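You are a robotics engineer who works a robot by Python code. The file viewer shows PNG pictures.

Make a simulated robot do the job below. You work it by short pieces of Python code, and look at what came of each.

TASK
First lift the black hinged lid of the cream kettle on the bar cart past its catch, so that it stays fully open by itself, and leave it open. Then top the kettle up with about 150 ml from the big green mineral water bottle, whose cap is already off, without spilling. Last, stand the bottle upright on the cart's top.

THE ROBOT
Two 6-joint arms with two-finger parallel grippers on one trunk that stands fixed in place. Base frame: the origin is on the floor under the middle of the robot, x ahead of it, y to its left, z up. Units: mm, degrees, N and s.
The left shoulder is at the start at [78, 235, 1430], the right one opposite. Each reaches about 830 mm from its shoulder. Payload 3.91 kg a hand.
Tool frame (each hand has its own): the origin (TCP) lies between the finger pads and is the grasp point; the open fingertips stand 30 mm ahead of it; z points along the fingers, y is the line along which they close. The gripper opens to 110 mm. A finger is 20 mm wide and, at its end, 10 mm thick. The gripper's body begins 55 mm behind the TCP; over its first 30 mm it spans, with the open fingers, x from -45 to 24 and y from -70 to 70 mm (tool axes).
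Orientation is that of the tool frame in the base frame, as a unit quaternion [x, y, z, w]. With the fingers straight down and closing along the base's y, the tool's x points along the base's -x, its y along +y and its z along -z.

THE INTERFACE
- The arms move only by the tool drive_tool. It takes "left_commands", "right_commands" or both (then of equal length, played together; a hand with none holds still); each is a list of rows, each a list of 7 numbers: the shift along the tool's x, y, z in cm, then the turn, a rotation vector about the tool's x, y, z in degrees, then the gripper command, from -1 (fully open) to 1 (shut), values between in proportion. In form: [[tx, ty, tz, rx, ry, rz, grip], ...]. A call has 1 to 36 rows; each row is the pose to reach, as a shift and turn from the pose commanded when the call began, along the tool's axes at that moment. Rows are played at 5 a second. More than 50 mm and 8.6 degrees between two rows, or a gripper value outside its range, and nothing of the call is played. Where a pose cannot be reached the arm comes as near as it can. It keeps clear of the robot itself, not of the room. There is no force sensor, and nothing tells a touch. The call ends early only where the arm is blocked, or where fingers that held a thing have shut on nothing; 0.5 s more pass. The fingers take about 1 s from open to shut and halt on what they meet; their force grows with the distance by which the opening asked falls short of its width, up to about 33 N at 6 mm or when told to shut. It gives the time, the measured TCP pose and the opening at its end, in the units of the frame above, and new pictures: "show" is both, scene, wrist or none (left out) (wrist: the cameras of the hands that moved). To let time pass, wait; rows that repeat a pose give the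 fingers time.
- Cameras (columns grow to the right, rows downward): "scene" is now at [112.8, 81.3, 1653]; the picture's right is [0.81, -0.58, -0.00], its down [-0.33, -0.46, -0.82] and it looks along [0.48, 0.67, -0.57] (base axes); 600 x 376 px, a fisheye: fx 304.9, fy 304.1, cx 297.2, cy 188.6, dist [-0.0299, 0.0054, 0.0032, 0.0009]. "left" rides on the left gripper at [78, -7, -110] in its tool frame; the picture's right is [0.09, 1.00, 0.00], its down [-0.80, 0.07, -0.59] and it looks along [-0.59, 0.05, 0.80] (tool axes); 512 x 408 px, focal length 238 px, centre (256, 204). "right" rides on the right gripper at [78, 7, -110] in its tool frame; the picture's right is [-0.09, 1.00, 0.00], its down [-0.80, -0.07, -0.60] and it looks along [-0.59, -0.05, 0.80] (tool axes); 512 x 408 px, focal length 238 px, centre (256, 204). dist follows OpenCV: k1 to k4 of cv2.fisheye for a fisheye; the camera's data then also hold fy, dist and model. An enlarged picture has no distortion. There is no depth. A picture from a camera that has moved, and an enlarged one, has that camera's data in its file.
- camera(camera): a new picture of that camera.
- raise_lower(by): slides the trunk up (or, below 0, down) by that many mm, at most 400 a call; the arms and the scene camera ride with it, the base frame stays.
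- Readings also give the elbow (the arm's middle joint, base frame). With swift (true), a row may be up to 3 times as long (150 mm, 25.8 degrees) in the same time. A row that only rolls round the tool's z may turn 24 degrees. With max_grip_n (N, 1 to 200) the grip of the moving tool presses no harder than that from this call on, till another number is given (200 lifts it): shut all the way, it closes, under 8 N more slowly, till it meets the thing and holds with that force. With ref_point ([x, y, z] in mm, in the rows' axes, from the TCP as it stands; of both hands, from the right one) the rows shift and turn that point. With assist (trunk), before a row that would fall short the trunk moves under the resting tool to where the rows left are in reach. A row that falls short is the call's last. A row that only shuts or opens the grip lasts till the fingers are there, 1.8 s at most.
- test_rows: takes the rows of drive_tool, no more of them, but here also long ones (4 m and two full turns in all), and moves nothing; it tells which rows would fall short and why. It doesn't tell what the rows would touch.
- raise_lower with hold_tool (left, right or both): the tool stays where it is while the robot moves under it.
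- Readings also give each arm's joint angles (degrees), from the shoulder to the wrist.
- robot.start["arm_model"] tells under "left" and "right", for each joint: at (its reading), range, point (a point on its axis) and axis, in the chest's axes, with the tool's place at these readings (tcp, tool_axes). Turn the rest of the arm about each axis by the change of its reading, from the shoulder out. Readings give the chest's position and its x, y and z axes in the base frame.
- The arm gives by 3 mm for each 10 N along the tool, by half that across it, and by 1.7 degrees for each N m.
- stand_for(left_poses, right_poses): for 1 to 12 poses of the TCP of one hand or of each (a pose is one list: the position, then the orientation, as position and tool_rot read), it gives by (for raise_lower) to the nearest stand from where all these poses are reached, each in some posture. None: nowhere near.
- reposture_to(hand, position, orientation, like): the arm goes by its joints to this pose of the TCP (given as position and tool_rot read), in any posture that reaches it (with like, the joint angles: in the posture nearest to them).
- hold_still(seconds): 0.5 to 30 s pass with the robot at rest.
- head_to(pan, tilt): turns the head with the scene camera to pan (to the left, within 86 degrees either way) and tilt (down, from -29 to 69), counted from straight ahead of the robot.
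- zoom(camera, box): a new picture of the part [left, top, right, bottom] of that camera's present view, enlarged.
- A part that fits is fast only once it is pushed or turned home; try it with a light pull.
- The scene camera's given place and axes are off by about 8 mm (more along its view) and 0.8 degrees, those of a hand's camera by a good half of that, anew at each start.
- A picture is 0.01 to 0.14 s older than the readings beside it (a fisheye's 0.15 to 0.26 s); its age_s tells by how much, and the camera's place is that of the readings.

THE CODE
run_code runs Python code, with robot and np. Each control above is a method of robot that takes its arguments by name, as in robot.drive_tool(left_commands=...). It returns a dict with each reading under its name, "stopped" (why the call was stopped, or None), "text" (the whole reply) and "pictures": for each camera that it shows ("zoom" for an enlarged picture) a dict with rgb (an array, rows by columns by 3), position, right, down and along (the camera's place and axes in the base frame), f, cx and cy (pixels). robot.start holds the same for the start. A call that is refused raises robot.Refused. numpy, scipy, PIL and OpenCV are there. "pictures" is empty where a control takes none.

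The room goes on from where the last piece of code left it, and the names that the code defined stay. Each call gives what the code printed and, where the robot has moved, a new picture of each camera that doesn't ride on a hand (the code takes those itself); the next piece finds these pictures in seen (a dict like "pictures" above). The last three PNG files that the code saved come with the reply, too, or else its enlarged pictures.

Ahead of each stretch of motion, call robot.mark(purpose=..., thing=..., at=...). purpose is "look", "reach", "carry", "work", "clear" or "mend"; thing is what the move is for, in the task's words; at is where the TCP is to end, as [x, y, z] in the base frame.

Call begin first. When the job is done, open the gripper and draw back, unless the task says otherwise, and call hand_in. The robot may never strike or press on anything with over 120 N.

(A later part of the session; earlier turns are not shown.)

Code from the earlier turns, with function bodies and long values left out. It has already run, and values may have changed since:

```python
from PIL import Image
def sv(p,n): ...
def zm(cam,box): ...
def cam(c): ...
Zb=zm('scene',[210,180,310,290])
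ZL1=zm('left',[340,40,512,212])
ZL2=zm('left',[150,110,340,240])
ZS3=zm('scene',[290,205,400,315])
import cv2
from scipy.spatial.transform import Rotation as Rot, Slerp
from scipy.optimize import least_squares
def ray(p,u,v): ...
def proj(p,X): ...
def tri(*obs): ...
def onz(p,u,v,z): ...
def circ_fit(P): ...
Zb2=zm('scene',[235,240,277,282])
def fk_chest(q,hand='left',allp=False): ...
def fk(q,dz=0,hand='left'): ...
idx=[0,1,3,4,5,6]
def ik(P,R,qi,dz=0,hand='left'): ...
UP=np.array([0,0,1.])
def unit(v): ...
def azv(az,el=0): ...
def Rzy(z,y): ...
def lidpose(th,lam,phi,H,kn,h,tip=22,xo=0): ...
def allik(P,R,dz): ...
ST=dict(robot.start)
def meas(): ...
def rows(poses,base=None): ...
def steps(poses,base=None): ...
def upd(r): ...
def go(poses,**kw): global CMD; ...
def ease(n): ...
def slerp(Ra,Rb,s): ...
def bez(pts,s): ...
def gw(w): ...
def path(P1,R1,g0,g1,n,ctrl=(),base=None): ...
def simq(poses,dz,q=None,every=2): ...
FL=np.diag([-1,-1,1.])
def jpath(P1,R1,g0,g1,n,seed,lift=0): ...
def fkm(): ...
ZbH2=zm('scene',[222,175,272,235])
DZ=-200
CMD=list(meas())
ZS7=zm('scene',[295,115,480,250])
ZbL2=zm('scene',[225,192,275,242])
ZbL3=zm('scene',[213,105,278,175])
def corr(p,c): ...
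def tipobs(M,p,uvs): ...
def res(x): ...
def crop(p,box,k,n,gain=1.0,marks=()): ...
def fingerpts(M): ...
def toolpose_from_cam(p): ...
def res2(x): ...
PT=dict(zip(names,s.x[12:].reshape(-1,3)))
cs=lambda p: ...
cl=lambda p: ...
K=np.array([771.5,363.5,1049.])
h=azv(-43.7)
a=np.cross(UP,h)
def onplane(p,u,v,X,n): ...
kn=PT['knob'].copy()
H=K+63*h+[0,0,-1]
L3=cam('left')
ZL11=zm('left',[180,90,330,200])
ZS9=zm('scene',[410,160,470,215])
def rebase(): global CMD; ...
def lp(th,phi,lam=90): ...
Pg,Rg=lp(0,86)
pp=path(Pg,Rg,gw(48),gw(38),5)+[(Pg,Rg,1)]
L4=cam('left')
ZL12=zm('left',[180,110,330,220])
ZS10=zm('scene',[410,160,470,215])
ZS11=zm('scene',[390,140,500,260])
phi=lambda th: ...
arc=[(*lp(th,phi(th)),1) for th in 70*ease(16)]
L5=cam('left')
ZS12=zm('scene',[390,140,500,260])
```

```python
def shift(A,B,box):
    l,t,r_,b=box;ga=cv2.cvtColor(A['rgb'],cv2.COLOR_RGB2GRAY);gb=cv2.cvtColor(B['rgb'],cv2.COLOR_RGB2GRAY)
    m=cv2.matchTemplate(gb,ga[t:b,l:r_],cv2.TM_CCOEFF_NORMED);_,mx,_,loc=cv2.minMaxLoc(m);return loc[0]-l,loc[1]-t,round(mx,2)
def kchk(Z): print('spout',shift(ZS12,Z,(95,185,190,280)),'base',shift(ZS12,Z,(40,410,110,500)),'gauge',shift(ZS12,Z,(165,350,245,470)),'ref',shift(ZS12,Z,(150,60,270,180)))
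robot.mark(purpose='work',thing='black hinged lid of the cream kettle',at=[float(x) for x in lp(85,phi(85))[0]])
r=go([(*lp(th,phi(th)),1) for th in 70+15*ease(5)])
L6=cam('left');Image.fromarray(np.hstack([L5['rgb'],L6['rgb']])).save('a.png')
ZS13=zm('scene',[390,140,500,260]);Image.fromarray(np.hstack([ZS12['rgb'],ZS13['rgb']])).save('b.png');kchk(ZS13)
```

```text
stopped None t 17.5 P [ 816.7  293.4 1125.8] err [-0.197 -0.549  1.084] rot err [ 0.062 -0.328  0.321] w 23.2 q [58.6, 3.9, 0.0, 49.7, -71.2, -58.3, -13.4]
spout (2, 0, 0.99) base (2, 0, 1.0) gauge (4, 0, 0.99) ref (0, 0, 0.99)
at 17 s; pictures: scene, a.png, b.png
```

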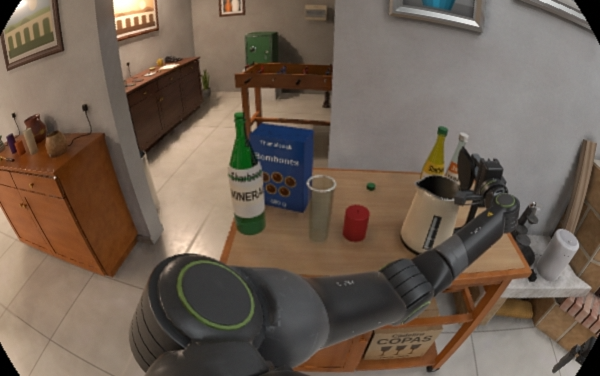

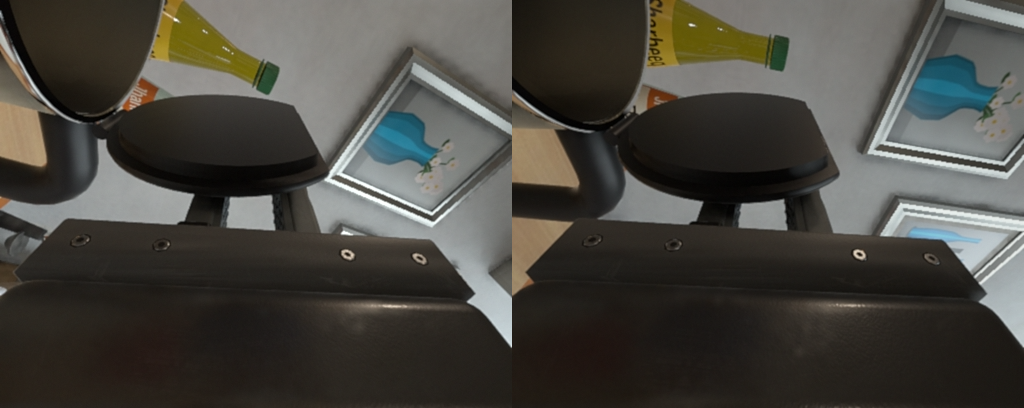

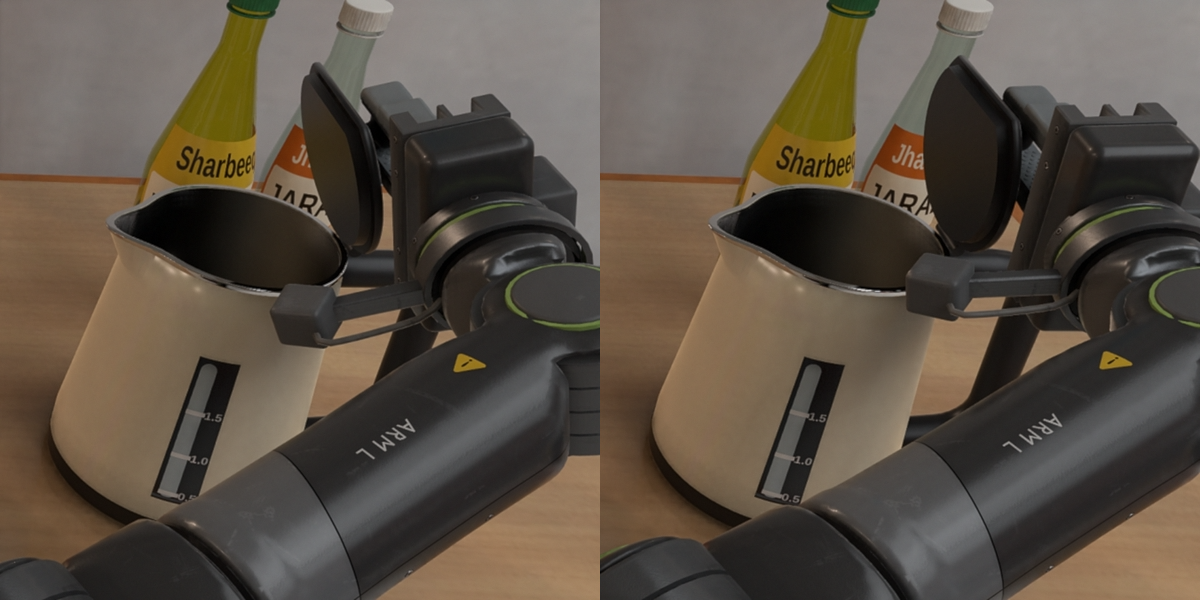

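```python
ph=phi(85)
robot.mark(purpose='work',thing='black hinged lid of the cream kettle',at=[float(x) for x in lp(94,ph)[0]])
pp=[(*lp(th,ph),1) for th in 85+9*ease(4)]
print(robot.test_rows(left_commands=rows(pp+[(*lp(th,ph),1) for th in (100,105,110)]))['text'])
r=go(pp)
L7=cam('left');Image.fromarray(np.hstack([L6['rgb'],L7['rgb']])).save('a.png')
ZS14=zm('scene',[390,140,500,260]);Image.fromarray(np.hstack([ZS13['rgb'],ZS14['rgb']])).save('b.png');kchk(ZS14)
```

```text
every row is in reach
stopped None t 19.2 P [ 824.4  284.7 1124.2] err [-1.015 -1.109  3.224] rot err [ 0.292 -0.382  0.111] w 23.1 q [60.9, 3.5, 0.0, 44.7, -72.8, -57.9, -19.5]
spout (22, -3, 0.95) base (7, -4, 0.99) gauge (18, -1, 0.88) ref (1, 1, 0.99)
at 19 s; pictures: scene, a.png, b.png
```

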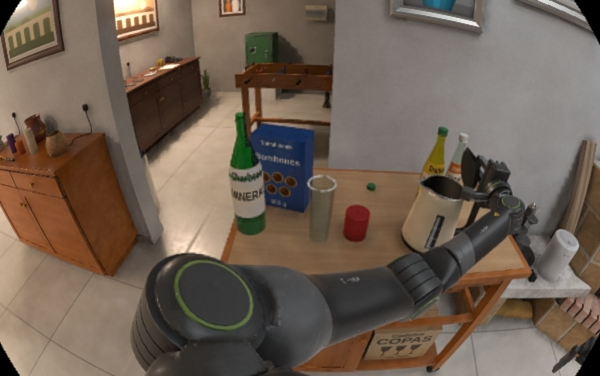

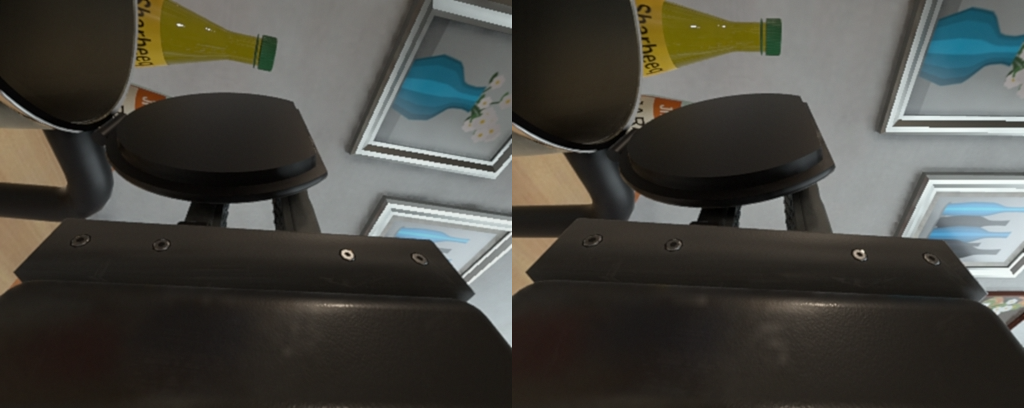

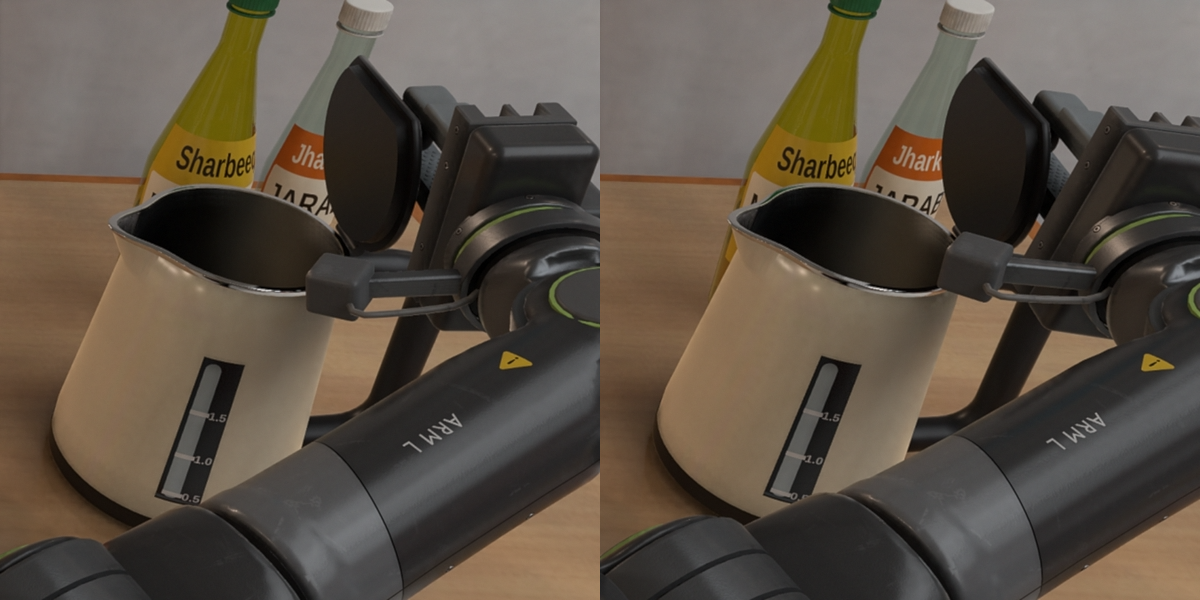

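```python
Pe,Re=lp(85.5,ph)
robot.mark(purpose='clear',thing='black hinged lid of the cream kettle',at=[float(x) for x in Pe])
pp=[(*lp(th,ph),1) for th in 94-8.5*ease(5)]+[(Pe,Re,gw(48))]
r=go(pp)
L8=cam('left');Image.fromarray(np.hstack([L6['rgb'],L8['rgb']])).save('a.png')
ZS15=zm('scene',[390,140,500,260]);Image.fromarray(np.hstack([ZS13['rgb'],ZS15['rgb']])).save('b.png');kchk(ZS15)
```

```text
stopped None t 21.1 P [ 818.1  291.8 1125.7] err [ 0.719 -1.687  1.143] rot err [ 0.036  0.047 -0.053] w 48.5 q [58.7, 3.9, 0.0, 49.7, -70.8, -58.2, -14.4]
spout (2, 1, 0.98) base (2, 1, 1.0) gauge (7, 2, 0.99) ref (-1, -1, 0.98)
at 21 s; pictures: scene, a.png, b.png
```

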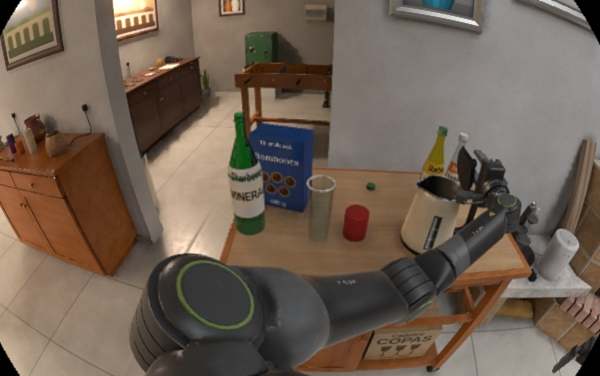

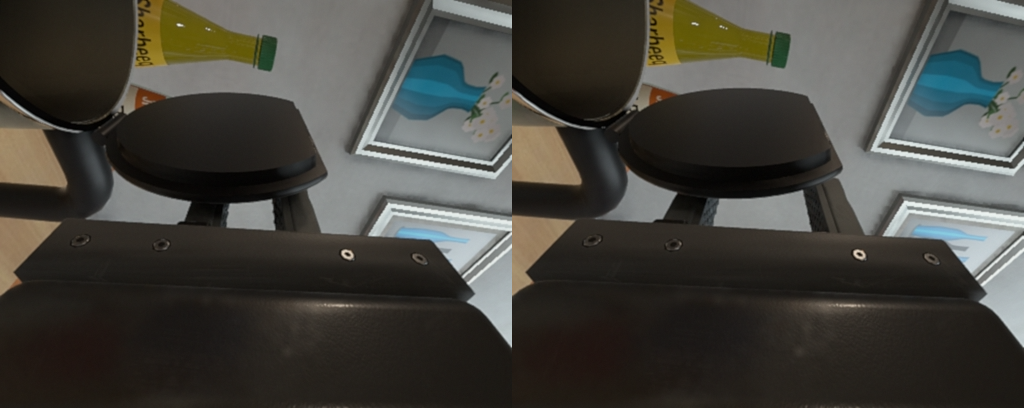

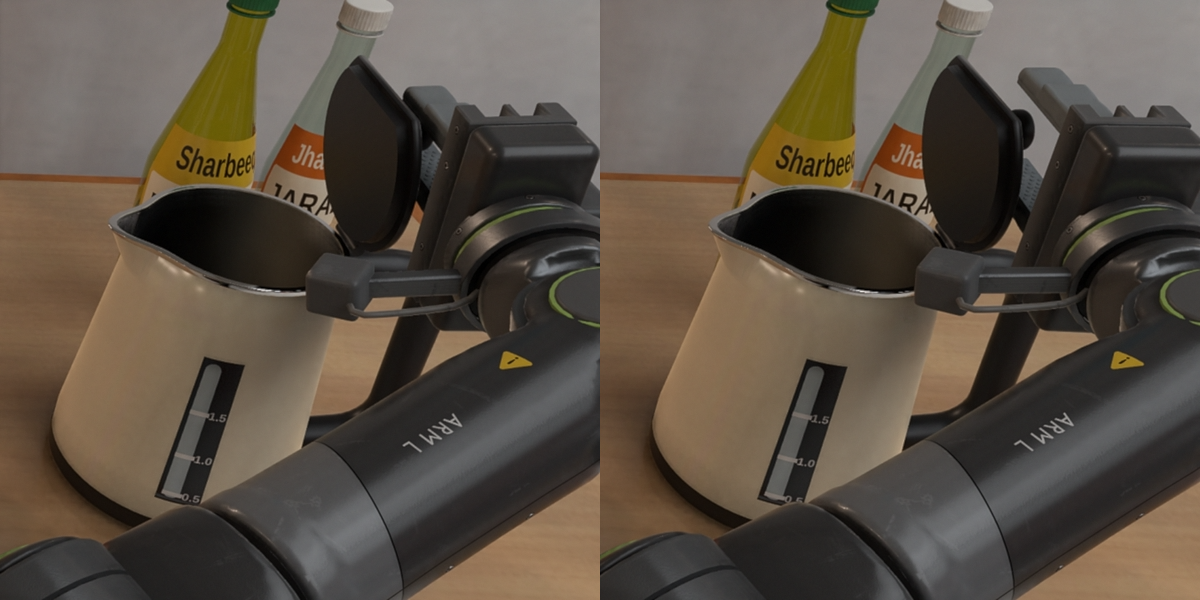

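```python
zt=851
print('base',circ_fit([onz(cs(Zb),u,v,zt) for u,v in [(226,480),(245,506),(285,518),(325,510),(355,487),(365,460)]])[:2])
print('base L',circ_fit([onz(cl(ZL1),u,v,zt) for u,v in [(215,71),(190,73),(160,93),(140,120),(134,148),(140,170)]])[:2])
print('base low',circ_fit([onz(cs(ZbL2),u,v,zt) for u,v in [(204,394),(240,421),(300,434),(360,422),(405,393),(424,358)]])[:2])
sil=[(cs(ZbL2),[(147,30),(160,130),(181,258),(197,360),(402,40),(410,150),(418,235),(425,335)]),
     (cs(Zb2),[(168,100),(184,200),(200,290),(213,370),(398,90),(403,170),(408,260),(413,340)]),
     (cl(ZL1),[(230,75),(300,99),(360,121),(150,180),(200,228),(250,271)])]
def rz(p,u,v,c):
    o,d=ray(p,u,v);t=((c-o[:2])@d[:2])/(d[:2]@d[:2]);X=o+t*d;return np.linalg.norm(X[:2]-c),X[2]
f=lambda x:[rz(p,u,v,x[:2])[0]-x[2] for p,l in sil for u,v in l]
sb=least_squares(f,[388,720,46]);print(sb.x,sb.fun)
BC=sb.x[:2]
for p,l in [(cs(ZbL3),[(218,106),(221,145),(227,178),(237,270),(234,295),(215,385),(192,490),(183,525),(179,555),(300,102),(307,178),(316,262),(325,288),(365,370),(412,465),(432,505),(441,545)]),
            (cs(ZbH2),[(262,134),(270,195),(277,262),(272,290),(252,360),(232,432),(224,465),(222,490),(333,130),(339,195),(346,255),(360,282),(395,340),(428,402),(444,435),(450,470)])]:
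    print([tuple(np.round(np.array(rz(p,u,v,BC))-[0,zt],1).tolist()) for u,v in l])
print('mouth',rz(cs(ZbL3),259,103.5,BC),rz(cs(ZbH2),297.5,132,BC))
def oncyl(p,u,v,c,r):
    o,d=ray(p,u,v);A=d[:2]@d[:2];B=(o[:2]-c)@d[:2];C=(o[:2]-c)@(o[:2]-c)-r*r;t=(-B-np.sqrt(B*B-A*C))/A;return o+t*d
print('label bottom',[oncyl(cs(ZbL2),u,v,BC,sb.x[2])[2]-zt for u,v in [(220,290),(290,303),(380,278)]])
print('line low',[oncyl(cs(ZbL2),u,v,BC,sb.x[2])[2]-zt for u,v in [(205,337),(250,345),(300,344),(360,335),(410,318)]])
print('line high',[oncyl(cs(Zb2),u,v,BC,sb.x[2])[2]-zt for u,v in [(220,330),(290,345),(350,335),(400,305)]])
print('label top',oncyl(cs(ZbL3),290,533,BC,42)[2]-zt)
crop(ZbL2,(150,200,450,460),3,'a.png',2.5);crop(ZL1,(110,50,330,250),4,'b.png',2.2);crop(Zb2,(170,220,450,460),3,'c.png',2.5)
```

```text
base (array([390.076, 725.286]), np.float64(46.25562882397907))
base L (array([388.956, 724.611]), np.float64(46.67972365330674))
base low (array([389.483, 726.244]), np.float64(46.039113315867354))
[387.269 719.802  45.8  ] [-0.324  0.487 -0.016 -0.166 -0.647 -0.789 -0.199 -0.43   0.954  0.594 -0.427 -0.863  1.064  0.75   0.101 -0.262  0.067  0.129 -0.438 -0.963  0.993
  0.386]
[(13.1, 357.5), (13.7, 344.8), (13.1, 333.7), (13.6, 302.0), (15.6, 293.3), (25.6, 261.5), (38.1, 223.0), (42.9, 209.8), (45.8, 198.1), (12.4, 357.0), (12.1, 331.7), (12.2, 302.6), (14.2, 293.1), (24.9, 262.1), (38.1, 224.5), (44.0, 208.0), (46.1, 191.4)]
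[(12.4, 358.5), (12.3, 331.3), (12.8, 300.4), (16.0, 287.7), (27.0, 255.7), (38.5, 221.7), (43.5, 205.7), (45.7, 193.0), (13.2, 356.9), (12.9, 327.8), (13.2, 299.9), (17.4, 286.5), (28.7, 256.8), (39.6, 224.1), (44.9, 206.3), (46.2, 187.3)]
mouth (np.float64(0.39852803963760003), np.float64(1208.3455699091721)) (np.float64(0.3817873961305865), np.float64(1208.504899038177))
label bottom [np.float64(72.15634630733712), np.float64(71.582989964381), np.float64(70.71882517498818)]
line low [np.float64(41.22512126909487), np.float64(49.03307688611653), np.float64(51.429170011169276), np.float64(48.979607034844776), np.float64(39.566901910375236)]
line high [np.float64(57.27588459329752), np.float64(63.313774092162134), np.float64(61.475655454186835), np.float64(53.177919249551906)]
label top 224.99771617396436
at 21 s; pictures: a.png, b.png, c.png
```

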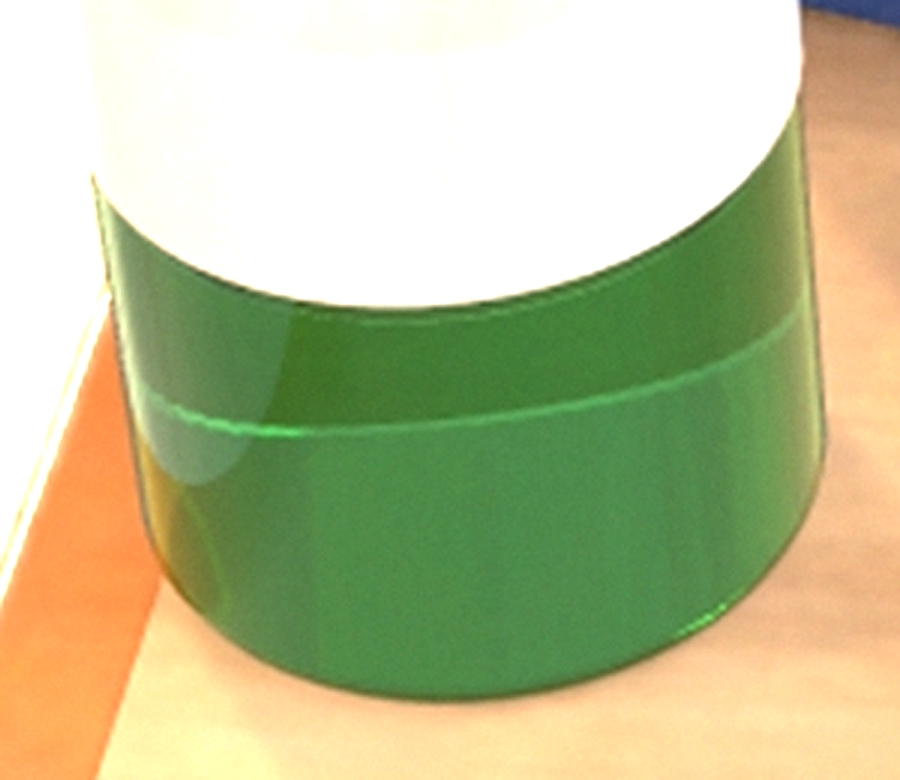

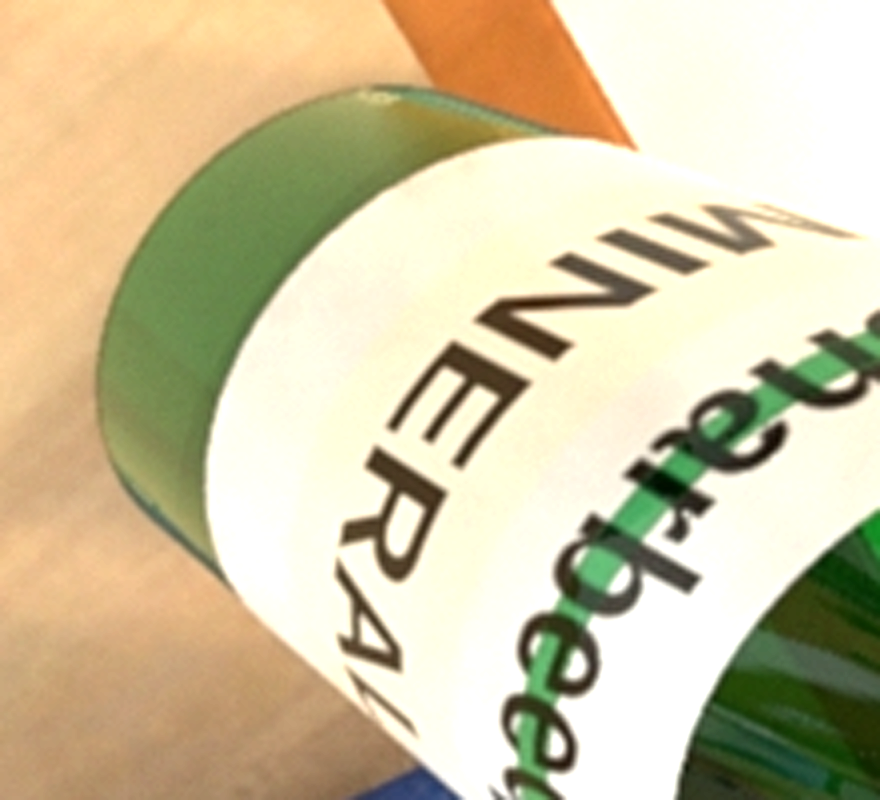

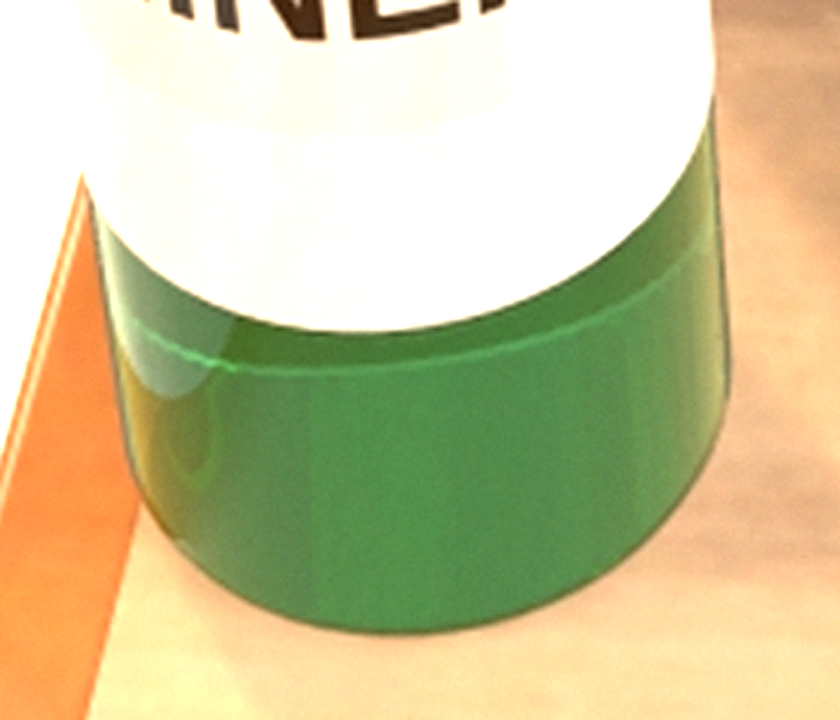

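```python
zt=854
print('glass top',tri((cs(ZS3),149,174),(cl(ZL2),403,268),(cs(ZS7),74,306)))
GT=tri((cs(ZS3),149,174),(cl(ZL2),403,268),(cs(ZS7),74,306))[0]
print(circ_fit([onz(cl(ZL2),u,v,GT[2]) for u,v in [(345,272),(400,220),(462,260),(405,316)]]))
prof=np.array([[0,43],[3,45.8],[190,45.8],[197,45.1],[204,43.6],[220,38.4],[259,25.3],[290,15],[299,12.9],[354.4,12.8]])
HB=354.4
def sd_cyl(X,c,r,top):
    dr=np.linalg.norm(X[:,:2]-c[:2],axis=1)-r;dzz=X[:,2]-top
    return np.where((dr>0)&(dzz>0),np.hypot(dr,dzz),np.maximum(dr,dzz))
def sd_box(X,c,A,hs):
    q=np.abs((X-c)@A)-hs;return np.linalg.norm(np.maximum(q,0),axis=1)+np.minimum(q.max(1),0)
bu=unit(np.r_[(PT['boxTBR']-PT['boxTFR'])[:2],0]);bA=np.c_[bu,np.cross(UP,bu),UP];bc=np.r_[((PT['boxTFR']+PT['boxTBL'])/2)[:2],977]
def clear(X,rad):
    kr=np.interp(X[:,2],[860,1049],[80,63])
    d={'glass':sd_cyl(X,GT,39,GT[2]+2),'candle':sd_cyl(X,PT['wick'],35,943),'box':sd_box(X,bc,bA,np.array([45,84,124])),
       'kettle':np.minimum(sd_cyl(X,K,kr,1048),sd_box(X,K-62*h-[0,0,20],np.c_[h,a,UP],np.array([20,18,19]))),
       'lid':sd_box(X,H+[0,0,53]-5*h,np.c_[h,a,UP],np.array([14,61,53])),'yb':sd_cyl(X,PT['ycap'],40,1142),
       'cart':np.maximum(X[:,2]-zt,(np.array([232,588,0])-X)@azv(50.8))}
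    return {k:float((v-rad).min()) for k,v in d.items()}
gpts=np.array([[x,y,z] for x in(-24,0,24) for y in(-72,-35,0,35,72) for z in(-55,-85,-110)]+[[x,y,z] for x in(-10,10) for y in(-62,62) for z in(30,0,-30)]+[[-45,y,z] for y in(-20,20) for z in(-55,-90)]+[[x,y,z] for x in(70,100) for y in(-25,12) for z in(-100,-140)],float)
def armclear(P,R,q,dz):
    pts=fk(q,dz)[2];e,w=pts[3],pts[5]
    X=np.r_[gpts@R.T+P,[e+(w-e)*t for t in np.linspace(0,1,9)],[pts[1]+(e-pts[1])*t for t in np.linspace(.3,1,5)],[P-R[:,2]*140]]
    rad=np.r_[np.zeros(len(gpts)),[62,55,48,45,45,45,45,50,58],[62]*5,45]
    return clear(X,rad)
zs=np.arange(0,355,12.);an=np.radians(np.arange(0,360,20))
bpts=np.array([[np.interp(z,*prof.T)*np.cos(t),np.interp(z,*prof.T)*np.sin(t),z] for z in np.r_[zs,HB] for t in an])
def pourpose(M,maz,tilt,beta,g,zo=4):
    ax=azv(maz,90-tilt);f=azv(maz+90);up=np.cross(ax,f)
    f=np.cos(np.radians(beta))*f-np.sin(np.radians(beta))*up
    R=np.c_[ax,np.cross(f,ax),f]
    return M-(HB-g)*ax-zo*f,R
def botclear(P,R,g,zo=4):
    return clear(P+np.c_[bpts[:,2]-g,bpts[:,0],bpts[:,1]+zo]@R.T,0)
mn=lambda d:(min(d,key=d.get),round(min(d.values())))
g=140
for dz in (-200,-100,0):
  for maz in (-90,-75,-60):
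    for beta in (25,45):
      out=[]
      for tilt,hh in ((70,55),(85,40)):
        P,R=pourpose(K+[0,0,hh]-20*azv(maz),maz,tilt,beta,g)
        q,e=ik(P,R,[28,41,0,83,10,-50,110],dz)
        out+= [q.round(0)[idx].tolist(),round(e),mn(armclear(P,R,q,dz)),mn(botclear(P,R,g))]
      print(dz,maz,beta,*out)
```

```text
glass top (array([ 523.112,  565.682, 1038.135]), [1.0, 1.3, 0.3])
(array([523.507, 566.088]), np.float64(36.825693564524016), array([-0.559,  0.595, -0.545,  0.492]))
-200 -90 25 [62.0, 46.0, 7.0, 92.0, -45.0, 34.0] 1 ('box', 21) ('kettle', 23) [55.0, 48.0, 29.0, 74.0, -43.0, 47.0] 0 ('box', 42) ('kettle', 25)
-200 -90 45 [68.0, 47.0, 7.0, 67.0, -58.0, 51.0] 30 ('box', 50) ('kettle', 23) [73.0, 47.0, 7.0, 53.0, -55.0, 49.0] 15 ('box', 91) ('kettle', 25)
-200 -75 25 [33.0, 49.0, 63.0, 53.0, -37.0, 101.0] 0 ('glass', 7) ('kettle', 23) [35.0, 51.0, 67.0, 41.0, -44.0, 100.0] 0 ('glass', 19) ('box', 19)
-200 -75 45 [45.0, 50.0, 49.0, 59.0, -60.0, 90.0] 0 ('glass', 20) ('kettle', 23) [47.0, 50.0, 55.0, 44.0, -66.0, 91.0] 0 ('glass', 53) ('box', 19)
-200 -60 25 [22.0, 48.0, 86.0, 19.0, -48.0, 142.0] 0 ('glass', -4) ('kettle', 12) [26.0, 50.0, 89.0, 16.0, -59.0, 131.0] 0 ('glass', 5) ('box', 7)
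-200 -60 45 [30.0, 52.0, 77.0, 43.0, -64.0, 126.0] 0 ('glass', 12) ('kettle', 12) [36.0, 52.0, 80.0, 32.0, -77.0, 120.0] 0 ('glass', 21) ('box', 7)
-100 -90 25 [54.0, 42.0, 7.0, 103.0, -40.0, 23.0] 27 ('glass', 21) ('kettle', 23) [58.0, 43.0, 7.0, 94.0, -36.0, 17.0] 9 ('box', 46) ('kettle', 25)
-100 -90 45 [59.0, 43.0, 7.0, 74.0, -51.0, 44.0] 48 ('box', 57) ('kettle', 23) [64.0, 44.0, 7.0, 61.0, -47.0, 44.0] 27 ('box', 94) ('kettle', 25)
-100 -75 25 [31.0, 42.0, 50.0, 65.0, -26.0, 82.0] 0 ('glass', 7) ('kettle', 23) [31.0, 45.0, 58.0, 42.0, -31.0, 92.0] 0 ('glass', 19) ('box', 19)
-100 -75 45 [43.0, 45.0, 37.0, 63.0, -49.0, 78.0] 0 ('glass', 20) ('kettle', 23) [42.0, 46.0, 48.0, 44.0, -55.0, 87.0] 0 ('glass', 53) ('box', 19)
-100 -60 25 [19.0, 40.0, 75.0, 12.0, -34.0, 141.0] 0 ('glass', -4) ('kettle', 12) [21.0, 43.0, 81.0, 8.0, -46.0, 133.0] 0 ('glass', 5) ('box', 7)
-100 -60 45 [26.0, 45.0, 70.0, 39.0, -52.0, 121.0] 0 ('glass', 12) ('kettle', 12) [29.0, 46.0, 75.0, 27.0, -65.0, 119.0] 0 ('glass', 21) ('box', 7)
0 -90 25 [48.0, 37.0, 7.0, 114.0, -35.0, 12.0] 64 ('glass', 41) ('kettle', 23) [51.0, 39.0, 7.0, 107.0, -31.0, 5.0] 43 ('box', 68) ('kettle', 25)
0 -90 45 [52.0, 39.0, 7.0, 81.0, -43.0, 38.0] 78 ('box', 74) ('kettle', 23) [56.0, 40.0, 7.0, 68.0, -39.0, 38.0] 52 ('box', 96) ('kettle', 25)
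0 -75 25 [45.0, 36.0, 7.0, 126.0, -25.0, 7.0] 0 ('glass', 7) ('kettle', 23) [33.0, 38.0, 38.0, 64.0, -17.0, 63.0] 0 ('glass', 19) ('box', 19)
0 -75 45 [50.0, 39.0, 7.0, 81.0, -37.0, 47.0] 13 ('glass', 20) ('kettle', 23) [43.0, 40.0, 30.0, 49.0, -39.0, 73.0] 0 ('glass', 53) ('box', 19)
0 -60 25 [20.0, 33.0, 57.0, 6.0, -17.0, 141.0] 0 ('glass', -4) ('kettle', 12) [20.0, 35.0, 67.0, -2.0, -31.0, 135.0] 0 ('glass', 5) ('box', 7)
0 -60 45 [26.0, 38.0, 54.0, 40.0, -38.0, 111.0] 0 ('glass', 12) ('kettle', 12) [26.0, 39.0, 63.0, 23.0, -51.0, 116.0] 0 ('glass', 21) ('box', 7)
at 21 s; pictures: none, as the robot has not moved
```

```python
g=130
for dz in (-200,-100):
  for maz,beta in ((-20,0),(-15,0),(-10,0),(0,0),(-15,20),(30,160),(45,170),(60,180)):
      out=[]
      for tilt,hh in ((70,55),(85,40)):
        P,R=pourpose(K+[0,0,hh]-20*azv(maz),maz,tilt,beta,g)
        q,e=ik(P,R,[28,11,0,83,-50,-80,0] if beta<90 else [28,11,0,83,50,-60,-120],dz)
        out+= [q.round(0)[idx].tolist(),round(e),mn(armclear(P,R,q,dz)),mn(botclear(P,R,g))]
      print(dz,maz,beta,*out)
for az in (45,55,65):
  for el in (0,-10):
    R=Rzy(azv(az,el),azv(az-90));P=np.r_[BC,zt+g]-4*R[:,2]
    for back in (0,90):
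        q,e=ik(P-back*R[:,2],R,[-31,74,0,99,-43,-52,-54],DZ);print(az,el,back,q.round(0),round(e),mn(armclear(P-back*R[:,2],R,q,DZ)),fk(q,DZ)[2][3].round(0))
```

```text
-200 -20 0 [20.0, 10.0, 98.0, -72.0, -78.0, 172.0] 1 ('candle', 40) ('kettle', 16) [21.0, 12.0, 105.0, -69.0, -81.0, 150.0] 0 ('glass', 57) ('kettle', 23)
-200 -15 0 [22.0, 6.0, 97.0, -78.0, -82.0, 172.0] 3 ('candle', 55) ('kettle', 20) [23.0, 8.0, 103.0, -76.0, -85.0, 150.0] 0 ('glass', 75) ('kettle', 24)
-200 -10 0 [24.0, 3.0, 94.0, -84.0, -87.0, 172.0] 6 ('candle', 71) ('kettle', 23) [25.0, 4.0, 101.0, -83.0, -88.0, 150.0] 0 ('glass', 95) ('kettle', 24)
-200 0 0 [29.0, -2.0, 88.0, -93.0, -97.0, 172.0] 17 ('cart', 97) ('kettle', 23) [30.0, -2.0, 93.0, -95.0, -97.0, 153.0] 0 ('kettle', 115) ('kettle', 24)
-200 -15 20 [23.0, 11.0, 106.0, -54.0, -93.0, 161.0] 0 ('glass', 61) ('kettle', 20) [28.0, 13.0, 109.0, -55.0, -102.0, 141.0] 0 ('glass', 94) ('kettle', 24)
-200 30 160 [17.0, 38.0, 103.0, 86.0, -59.0, -153.0] 0 ('cart', 71) ('kettle', 23) [21.0, 41.0, 105.0, 91.0, -64.0, -133.0] 0 ('cart', 80) ('kettle', 24)
-200 45 170 [17.0, 23.0, 104.0, 68.0, -49.0, -146.0] 0 ('cart', 92) ('kettle', 24) [21.0, 26.0, 109.0, 67.0, -54.0, -123.0] 0 ('cart', 91) ('kettle', 25)
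-200 60 180 [20.0, 10.0, 98.0, 55.0, -35.0, -148.0] 0 ('cart', 97) ('lid', 16) [22.0, 9.0, 104.0, 46.0, -40.0, -122.0] 0 ('kettle', 113) ('lid', 16)
-100 -20 0 [15.0, 8.0, 95.0, -71.0, -75.0, 172.0] 57 ('candle', 40) ('kettle', 16) [15.0, 9.0, 93.0, -76.0, -75.0, 167.0] 0 ('glass', 57) ('kettle', 23)
-100 -15 0 [16.0, 4.0, 94.0, -76.0, -80.0, 172.0] 60 ('candle', 55) ('kettle', 20) [17.0, 5.0, 91.0, -81.0, -80.0, 167.0] 0 ('glass', 75) ('kettle', 24)
-100 -10 0 [18.0, 1.0, 93.0, -81.0, -84.0, 172.0] 64 ('candle', 71) ('kettle', 23) [19.0, 2.0, 88.0, -86.0, -85.0, 168.0] 0 ('glass', 95) ('kettle', 24)
-100 0 0 [22.0, -4.0, 87.0, -89.0, -95.0, 172.0] 76 ('cart', 97) ('kettle', 23) [25.0, -3.0, 80.0, -94.0, -97.0, 171.0] 0 ('kettle', 115) ('kettle', 24)
-100 -15 20 [16.0, 7.0, 97.0, -57.0, -83.0, 172.0] 12 ('glass', 61) ('kettle', 20) [20.0, 9.0, 100.0, -58.0, -91.0, 155.0] 0 ('glass', 94) ('kettle', 24)
-100 30 160 [12.0, 30.0, 92.0, 87.0, -58.0, -171.0] 0 ('glass', 93) ('kettle', 23) [15.0, 33.0, 97.0, 89.0, -63.0, -150.0] 0 ('glass', 111) ('kettle', 24)
-100 45 170 [13.0, 18.0, 91.0, 79.0, -44.0, -170.0] 0 ('cart', 108) ('kettle', 24) [14.0, 20.0, 98.0, 75.0, -48.0, -145.0] 0 ('kettle', 118) ('kettle', 25)
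-100 60 180 [16.0, 7.0, 86.0, 72.0, -29.0, -172.0] 12 ('cart', 97) ('lid', 16) [16.0, 6.0, 92.0, 65.0, -31.0, -149.0] 0 ('kettle', 113) ('lid', 16)
45 0 0 [-28.  68.   0.  95. -47. -48. -55.] 0 ('cart', 72) [  -8.  554. 1114.]
45 0 90 [-42.  69.   0. 111. -50. -62. -53.] 0 ('cart', 72) [ -54.  550. 1145.]
45 -10 0 [-32.  76.   0.  99. -30. -47. -60.] 0 ('box', 73) [  -0.  570. 1161.]
45 -10 90 [-53.  88.   0. 116. -33. -67. -44.] 0 ('cart', 112) [   2.  578. 1249.]
55 0 0 [-23.  64.   0.  97. -40. -58. -68.] 0 ('box', 65) [   4.  546. 1086.]
55 0 90 [-33.  61.   0. 114. -43. -70. -70.] 0 ('cart', 72) [ -42.  534. 1090.]
55 -10 0 [-25.  71.   0. 100. -23. -58. -72.] 0 ('box', 64) [   9.  563. 1128.]
55 -10 90 [-38.  76.   0. 119. -25. -74. -65.] 0 ('glass', 99) [ -17.  568. 1172.]
65 0 0 [-16.  59.   0.  97. -37. -67. -76.] 0 ('box', 57) [  24.  535. 1057.]
65 0 90 [-23.  53.   0. 113. -42. -78. -82.] 0 ('cart', 72) [ -15.  512. 1036.]
65 -10 0 [-18.  66.   0. 100. -20. -68. -80.] 0 ('box', 56) [  26.  553. 1093.]
65 -10 90 [-25.  65.   0. 119. -23. -84. -81.] 0 ('glass', 88) [  -3.  549. 1096.]
at 21 s; pictures: none, as the robot has not moved
```

```python
from scipy.interpolate import PchipInterpolator as PC, CubicSpline
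rebase()
def handR(az,roll,el=0):
    # roll 0: camera below; positive: rolled to the right
    R=Rzy(azv(az,el),azv(az+90));return R@Rot.from_rotvec([0,0,np.radians(roll)]).as_matrix()
def toaer(R):
    z=R[:,2];az=np.degrees(np.arctan2(z[1],z[0]));el=np.degrees(np.arcsin(z[2]))
    return az,np.degrees(Rot.from_matrix(handR(az,0,el).T@R).as_rotvec()[2]),el
def trap(n,k=.25):
    t=(np.arange(n)+.5)/n;v=np.minimum(1,np.minimum(t,1-t)/k);v=np.sin(v*np.pi/2);return np.cumsum(v)/v.sum()
def spl(W,n,k=.25,wr=4):
    W=np.array(W,float);d=np.hypot(np.linalg.norm(np.diff(W[:,:3],axis=0),axis=1),wr*np.linalg.norm(np.diff(W[:,3:6],axis=0),axis=1))
    s=np.r_[0,np.cumsum(d)]/d.sum();u=trap(n,k)
    XY=CubicSpline(s,W[:,:2],bc_type='natural')(u);V=PC(s,W[:,2:])(u)
    return [(np.r_[xy,v[0]],handR(*v[1:4]),float(np.clip(v[4],-1,1))) for xy,v in zip(XY,V)]
def simc(poses,bottle=False,every=1):
    q=np.array(ST['left_joint angles'])
    for i,(P,R,gg) in enumerate(poses):
        q,e=ik(P,R,q,DZ)
        if i%every==0 or i==len(poses)-1: print(i,P.round(0),np.round(toaer(R)),q.round(0)[idx],round(e),mn(armclear(P,R,q,DZ)),mn(botclear(P,R@FL,g)) if bottle else round(np.linalg.norm((gpts@R.T+P)[:,:2]-BC,axis=1).min()-46))
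P0,R0_=CMD;e0=toaer(R0_);print(e0)
GAZ=66
PB=np.r_[BC,zt+g]-4*azv(GAZ);PBpre=PB-95*azv(GAZ)
W=[[*P0,*e0,gw(48)],[*(P0-45*a+2*h),*e0,gw(48)],[*(P0-100*a-4*h),e0[0],e0[1]-4,e0[2],gw(50)],
   [660,222,1105,48,66,0,gw(65)],[500,345,1040,54,32,0,gw(95)],[355,520,995,63,5,0,-1],[*(PBpre+[0,0,4]),GAZ,0,0,-1]]
pp=spl(W,24)
print(steps(pp));simc(pp)
print(robot.test_rows(left_commands=rows(pp+[(PB,handR(GAZ,0),-1)]))['text'])
```

```text
(np.float64(45.16596611785822), np.float64(85.46158181039726), np.float64(0.10038349847252696))
(np.float64(39.341181047336434), np.float64(6.749181212247598))
0 [ 815.  287. 1126.] [45. 85.  0.] [ 60.   3.  47. -72. -58. -13.] 0 ('lid', 7) 473
1 [ 804.  274. 1126.] [45. 85.  0.] [ 58.   2.  52. -72. -60. -15.] 0 ('lid', 8) 478
2 [ 787.  255. 1126.] [45. 85.  0.] [ 55.  -1.  57. -73. -62. -19.] 0 ('lid', 10) 485
3 [ 763.  232. 1126.] [45. 83.  0.] [ 52.  -4.  65. -75. -64. -21.] 0 ('lid', 14) 495
4 [ 732.  216. 1125.] [45. 80.  0.] [ 47.  -8.  73. -77. -65. -21.] 0 ('lid', 43) 498
5 [ 698.  213. 1117.] [46. 74.  0.] [ 42. -12.  81. -80. -65. -18.] 0 ('lid', 69) 493
6 [ 665.  220. 1106.] [48. 67.  0.] [ 36. -14.  88. -82. -64. -14.] 0 ('lid', 85) 481
7 [ 634.  234. 1097.] [49. 61.  0.] [ 31. -16.  95. -83. -63. -11.] 0 ('kettle', 94) 452
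8 [ 606.  251. 1086.] [50. 55.  0.] [ 26. -16. 101. -83. -61.  -6.] 0 ('kettle', 99) 419
9 [ 580.  271. 1074.] [51. 49.  0.] [ 21. -16. 106. -82. -59.  -2.] 0 ('kettle', 103) 386
10 [ 555.  294. 1062.] [52. 43.  0.] [ 16. -15. 110. -81. -58.   4.] 0 ('kettle', 111) 352
11 [ 529.  318. 1051.] [53. 38.  0.] [ 12. -12. 115. -78. -58.   9.] 0 ('kettle', 123) 318
12 [ 503.  342. 1041.] [54. 33.  0.] [  7.  -9. 118. -76. -59.  15.] 0 ('cart', 120) 285
13 [ 475.  367. 1032.] [55. 27.  0.] [  3.  -5. 122. -73. -60.  21.] 0 ('cart', 118) 253
14 [ 446.  392. 1023.] [57. 22.  0.] [ -2.  -1. 125. -70. -62.  29.] 0 ('cart', 116) 224
15 [ 418.  419. 1015.] [58. 17.  0.] [ -6.   5. 127. -68. -65.  38.] 0 ('cart', 112) 197
16 [ 393.  447. 1007.] [60. 13.  0.] [-11.  12. 129. -65. -68.  47.] 0 ('glass', 99) 172
17 [ 372.  478. 1001.] [61.  9.  0.] [-14.  20. 129. -61. -73.  58.] 0 ('glass', 83) 147
18 [357. 513. 996.] [63.  6.  0.] [-17.  29. 127. -57. -77.  68.] 0 ('glass', 72) 122
19 [350. 548. 992.] [64.  3.  0.] [-20.  37. 124. -52. -80.  78.] 0 ('cart', 49) 96
20 [347. 581. 990.] [65.  2.  0.] [-21.  44. 121. -48. -81.  86.] 0 ('cart', 35) 73
21 [347. 607. 989.] [65.  1.  0.] [-22.  49. 118. -45. -81.  92.] 0 ('cart', 35) 57
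22 [347. 624. 988.] [66.  0.  0.] [-22.  52. 115. -43. -80.  95.] 0 ('cart', 34) 49
23 [347. 629. 988.] [66. -0.  0.] [-22.  53. 114. -42. -80.  96.] 0 ('cart', 34) 47
left hand would fall short: row 8, 9, 10, 11, 12, 13, 14, 15, 16, 17, 18, 19, 20, 21 (row 8: the arm would meet the robot's body; short by 17.0 mm and 3.0 degrees; another posture of the arm reaches the last pose; with assist the robot looks for a place from which the rows are in reach)
at 21 s; pictures: scene
```

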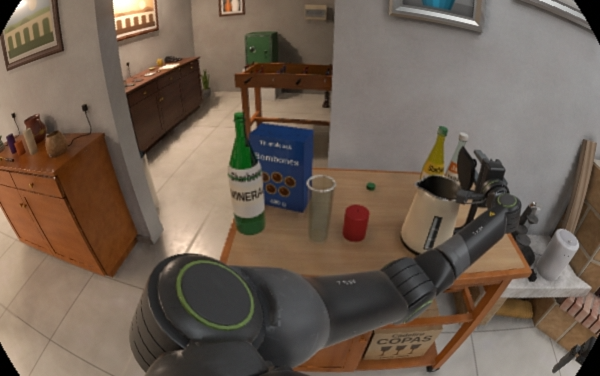

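```python
GAZ=60
PB=np.r_[BC,zt+g]-4*azv(GAZ);PBpre=PB-95*azv(GAZ)
W=[[*P0,*e0,gw(48)],[*(P0-45*a+3*h),*e0,gw(48)],[*(P0-98*a-4*h),e0[0]-3,e0[1]-4,e0[2],gw(50)],
   [670,250,1115,35,68,0,gw(65)],[520,380,1075,36,38,0,gw(95)],[385,520,1012,52,8,0,-1],[*(PBpre+[0,0,4]),GAZ,0,0,-1]]
pp=spl(W,24)
print(steps(pp));simc(pp,every=2)
print(robot.test_rows(left_commands=rows(pp+[(PB,handR(GAZ,0),-1)]))['text'])
def ppose(tilt,hh,maz=-18,back=20,beta=0):
    P,R=pourpose(K+[0,0,hh]-back*azv(maz),maz,tilt,beta,g);return P,R@FL
later=[(PB,handR(GAZ,0),1),(PB+[0,0,50],handR(GAZ,0),1),(np.array([375,600,1040.]),handR(55,0),1),(np.array([420,480,1040.]),handR(55,0),1),(np.array([500,430,1040.]),handR(60,20),1),(*ppose(45,130),1),(*ppose(70,55),1),(*ppose(90,35),1)]
simc(later,True)
print(robot.test_rows(left_commands=rows(pp+later))['text'])
```

```text
(np.float64(37.67952918599114), np.float64(6.573840462200901))
0 [ 815.  287. 1126.] [45. 85.  0.] [ 60.   3.  47. -72. -58. -13.] 0 ('lid', 7) 473
2 [ 788.  255. 1126.] [45. 85.  0.] [ 55.  -1.  57. -73. -62. -18.] 0 ('lid', 11) 486
4 [ 736.  220. 1125.] [41. 80.  0.] [ 46.  -7.  76. -72. -61. -25.] 0 ('lid', 38) 485
6 [ 673.  248. 1116.] [35. 69.  0.] [ 33.  -7.  98. -61. -56. -29.] 0 ('kettle', 65) 427
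8 [ 616.  294. 1104.] [35. 58.  0.] [ 24.  -3. 111. -53. -57. -24.] 0 ('kettle', 74) 373
10 [ 564.  341. 1089.] [35. 47.  0.] [ 15.   4. 121. -46. -59. -13.] 0 ('kettle', 98) 318
12 [ 513.  386. 1073.] [36. 37.  0.] [  6.  14. 128. -41. -61.   4.] 0 ('glass', 101) 250
14 [ 463.  428. 1052.] [40. 25.  0.] [ -4.  22. 131. -43. -63.  26.] 0 ('glass', 72) 188
16 [ 417.  474. 1028.] [47. 15.  0.] [-12.  30. 130. -47. -67.  50.] 0 ('cart', 71) 135
18 [ 379.  532. 1009.] [53.  7.  0.] [-20.  41. 127. -47. -72.  74.] 0 ('glass', 51) 87
20 [353. 592. 996.] [57.  2.  0.] [-25.  52. 121. -44. -75.  93.] 0 ('cart', 41) 53
22 [339. 629. 989.] [60.  0.  0.] [-28.  57. 116. -42. -75. 102.] 0 ('cart', 35) 46
23 [338. 634. 988.] [60. -0.  0.] [-28.  58. 115. -42. -75. 103.] 0 ('cart', 34) 47
every row is in reach
0 [385. 716. 984.] [60.  0.  0.] [-20.  62.  97. -38. -62. 108.] 0 ('cart', 30) ('cart', 0)
1 [ 385.  716. 1034.] [60.  0.  0.] [-23.  72. 103. -29. -68. 110.] 0 ('box', 61) ('cart', 50)
2 [ 375.  600. 1040.] [55.  0.  0.] [-24.  63. 123. -35. -78.  97.] 0 ('glass', 44) ('cart', 56)
3 [ 420.  480. 1040.] [55.  0.  0.] [ -7.  27. 129. -51. -75.  61.] 0 ('glass', 64) ('glass', 46)
4 [ 500.  430. 1040.] [60. 20.  0.] [  9.  10. 116. -65. -72.  34.] 0 ('glass', 62) ('glass', 41)
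5 [ 600.  415. 1020.] [72. 45.  0.] [ 28.   7.  85. -78. -79.  23.] 0 ('kettle', 54) ('kettle', 13)
6 [ 551.  431. 1027.] [72. 70.  0.] [ 20.   8.  97. -75. -80.  -8.] 0 ('candle', 47) ('kettle', 18)
7 [ 538.  435. 1084.] [72. 90.  0.] [ 23.  11. 106. -71. -84. -38.] 0 ('glass', 61) ('kettle', 23)
every row is in reach
at 21 s; pictures: scene
```

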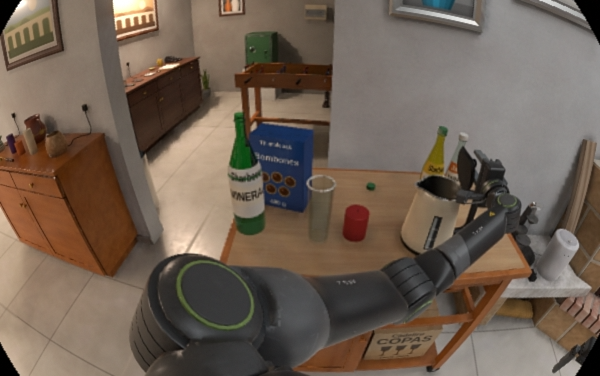

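```python
robot.mark(purpose='reach',thing='big green mineral water bottle',at=[float(x) for x in PB])
r=go(pp,max_grip_n=200)
L9=cam('left');M9=dict(ST)
ring=lambda z,rr=45.8:np.array([np.r_[BC+rr*np.array([np.cos(t),np.sin(t)]),z] for t in np.radians(np.arange(0,360,10))])
crop(L9,(0,0,512,408),2,'a.png',1.3,proj(cl(L9),np.r_[ring(zt+69),ring(zt+130)]))
ZS16=zm('scene',[390,140,500,260]);sv(ZS16,'b.png');kchk(ZS16)
ZS17=zm('scene',[185,105,330,270]);sv(ZS17,'c.png')
```

```text
stopped None t 26.8 P [338.6 636.  987. ] err [ 0.831  1.934 -1.   ] rot err [ 0.211  0.122 -0.199] w 110.1 q [-29.1, 58.0, 0.0, 115.5, -42.3, -75.0, 104.2]
spout (8, 3, 0.97) base (6, 2, 0.99) gauge (12, 4, 0.98) ref (4, 1, 0.99)
at 27 s; pictures: scene, a.png, b.png, c.png
```

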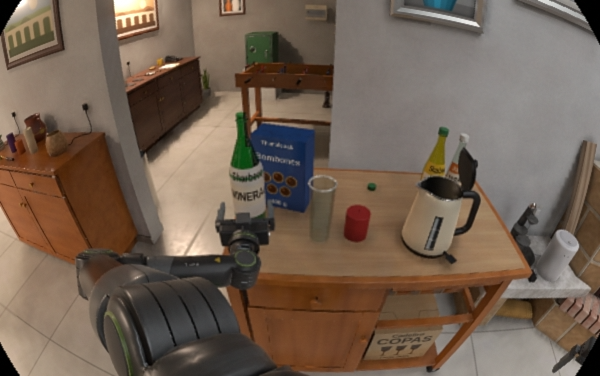

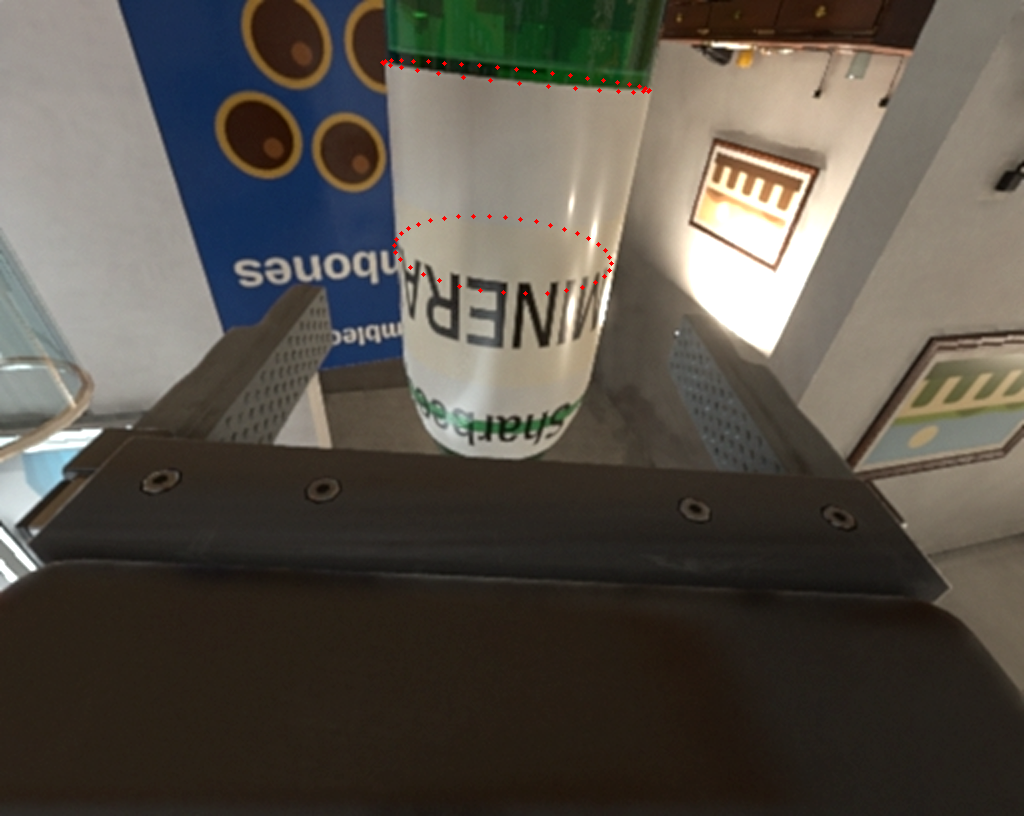

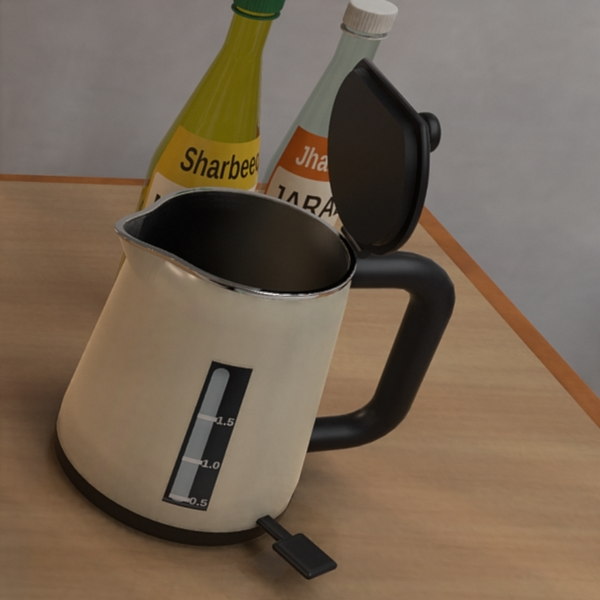

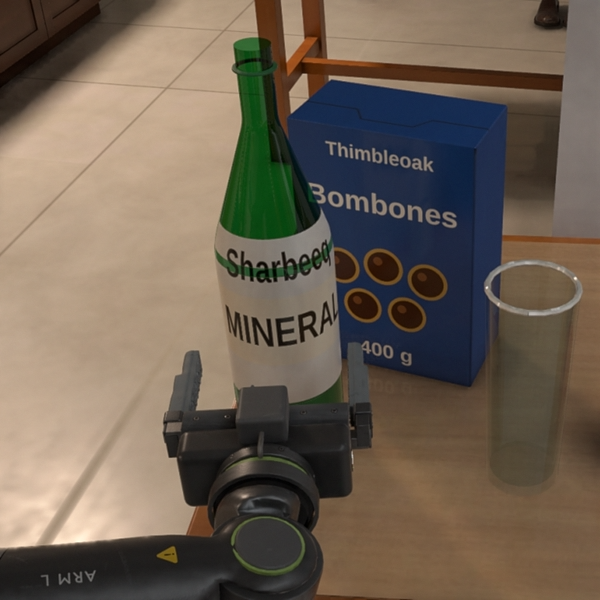

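```python
Zg2=zm('scene',[415,208,455,256]);ZK2=zm('scene',[405,140,490,215]);ZL13=zm('left',[170,0,350,130])
rebase();g=126
PB=np.r_[BC,zt+g]-4*azv(GAZ);RB=handR(GAZ,0)
pp=path(PB,RB,-1,-1,8)+[(PB,RB,1)]
r=go(pp)
L10=cam('left');M10=dict(ST)
crop(L10,(0,0,512,408),2,'a.png',1.3,proj(cl(L10),np.r_[ring(zt+69),ring(zt+130)]))
ZS18=zm('scene',[185,105,330,270]);Image.fromarray(np.hstack([ZS17['rgb'],ZS18['rgb']])).save('b.png')
print(shift(ZS17,ZS18,(225,30,280,110)),shift(ZS17,ZS18,(225,240,330,350)),shift(ZS17,ZS18,(350,130,460,330)))
sv(Zg2,'c.png')
print(toolpose_from_cam(L10)[0])
```

```text
stopped None t 29.9 P [386.1 715.2 980.7] err [ 0.831 -1.138  0.7  ] rot err [0.059 0.221 0.093] w 88.7 q [-20.3, 61.6, 0.0, 97.5, -38.2, -63.1, 108.1]
(-2, 0, 0.99) (-1, -1, 0.68) (0, 0, 0.99)
[384.885 715.006 981.215]
at 30 s; pictures: scene, a.png, b.png, c.png
```

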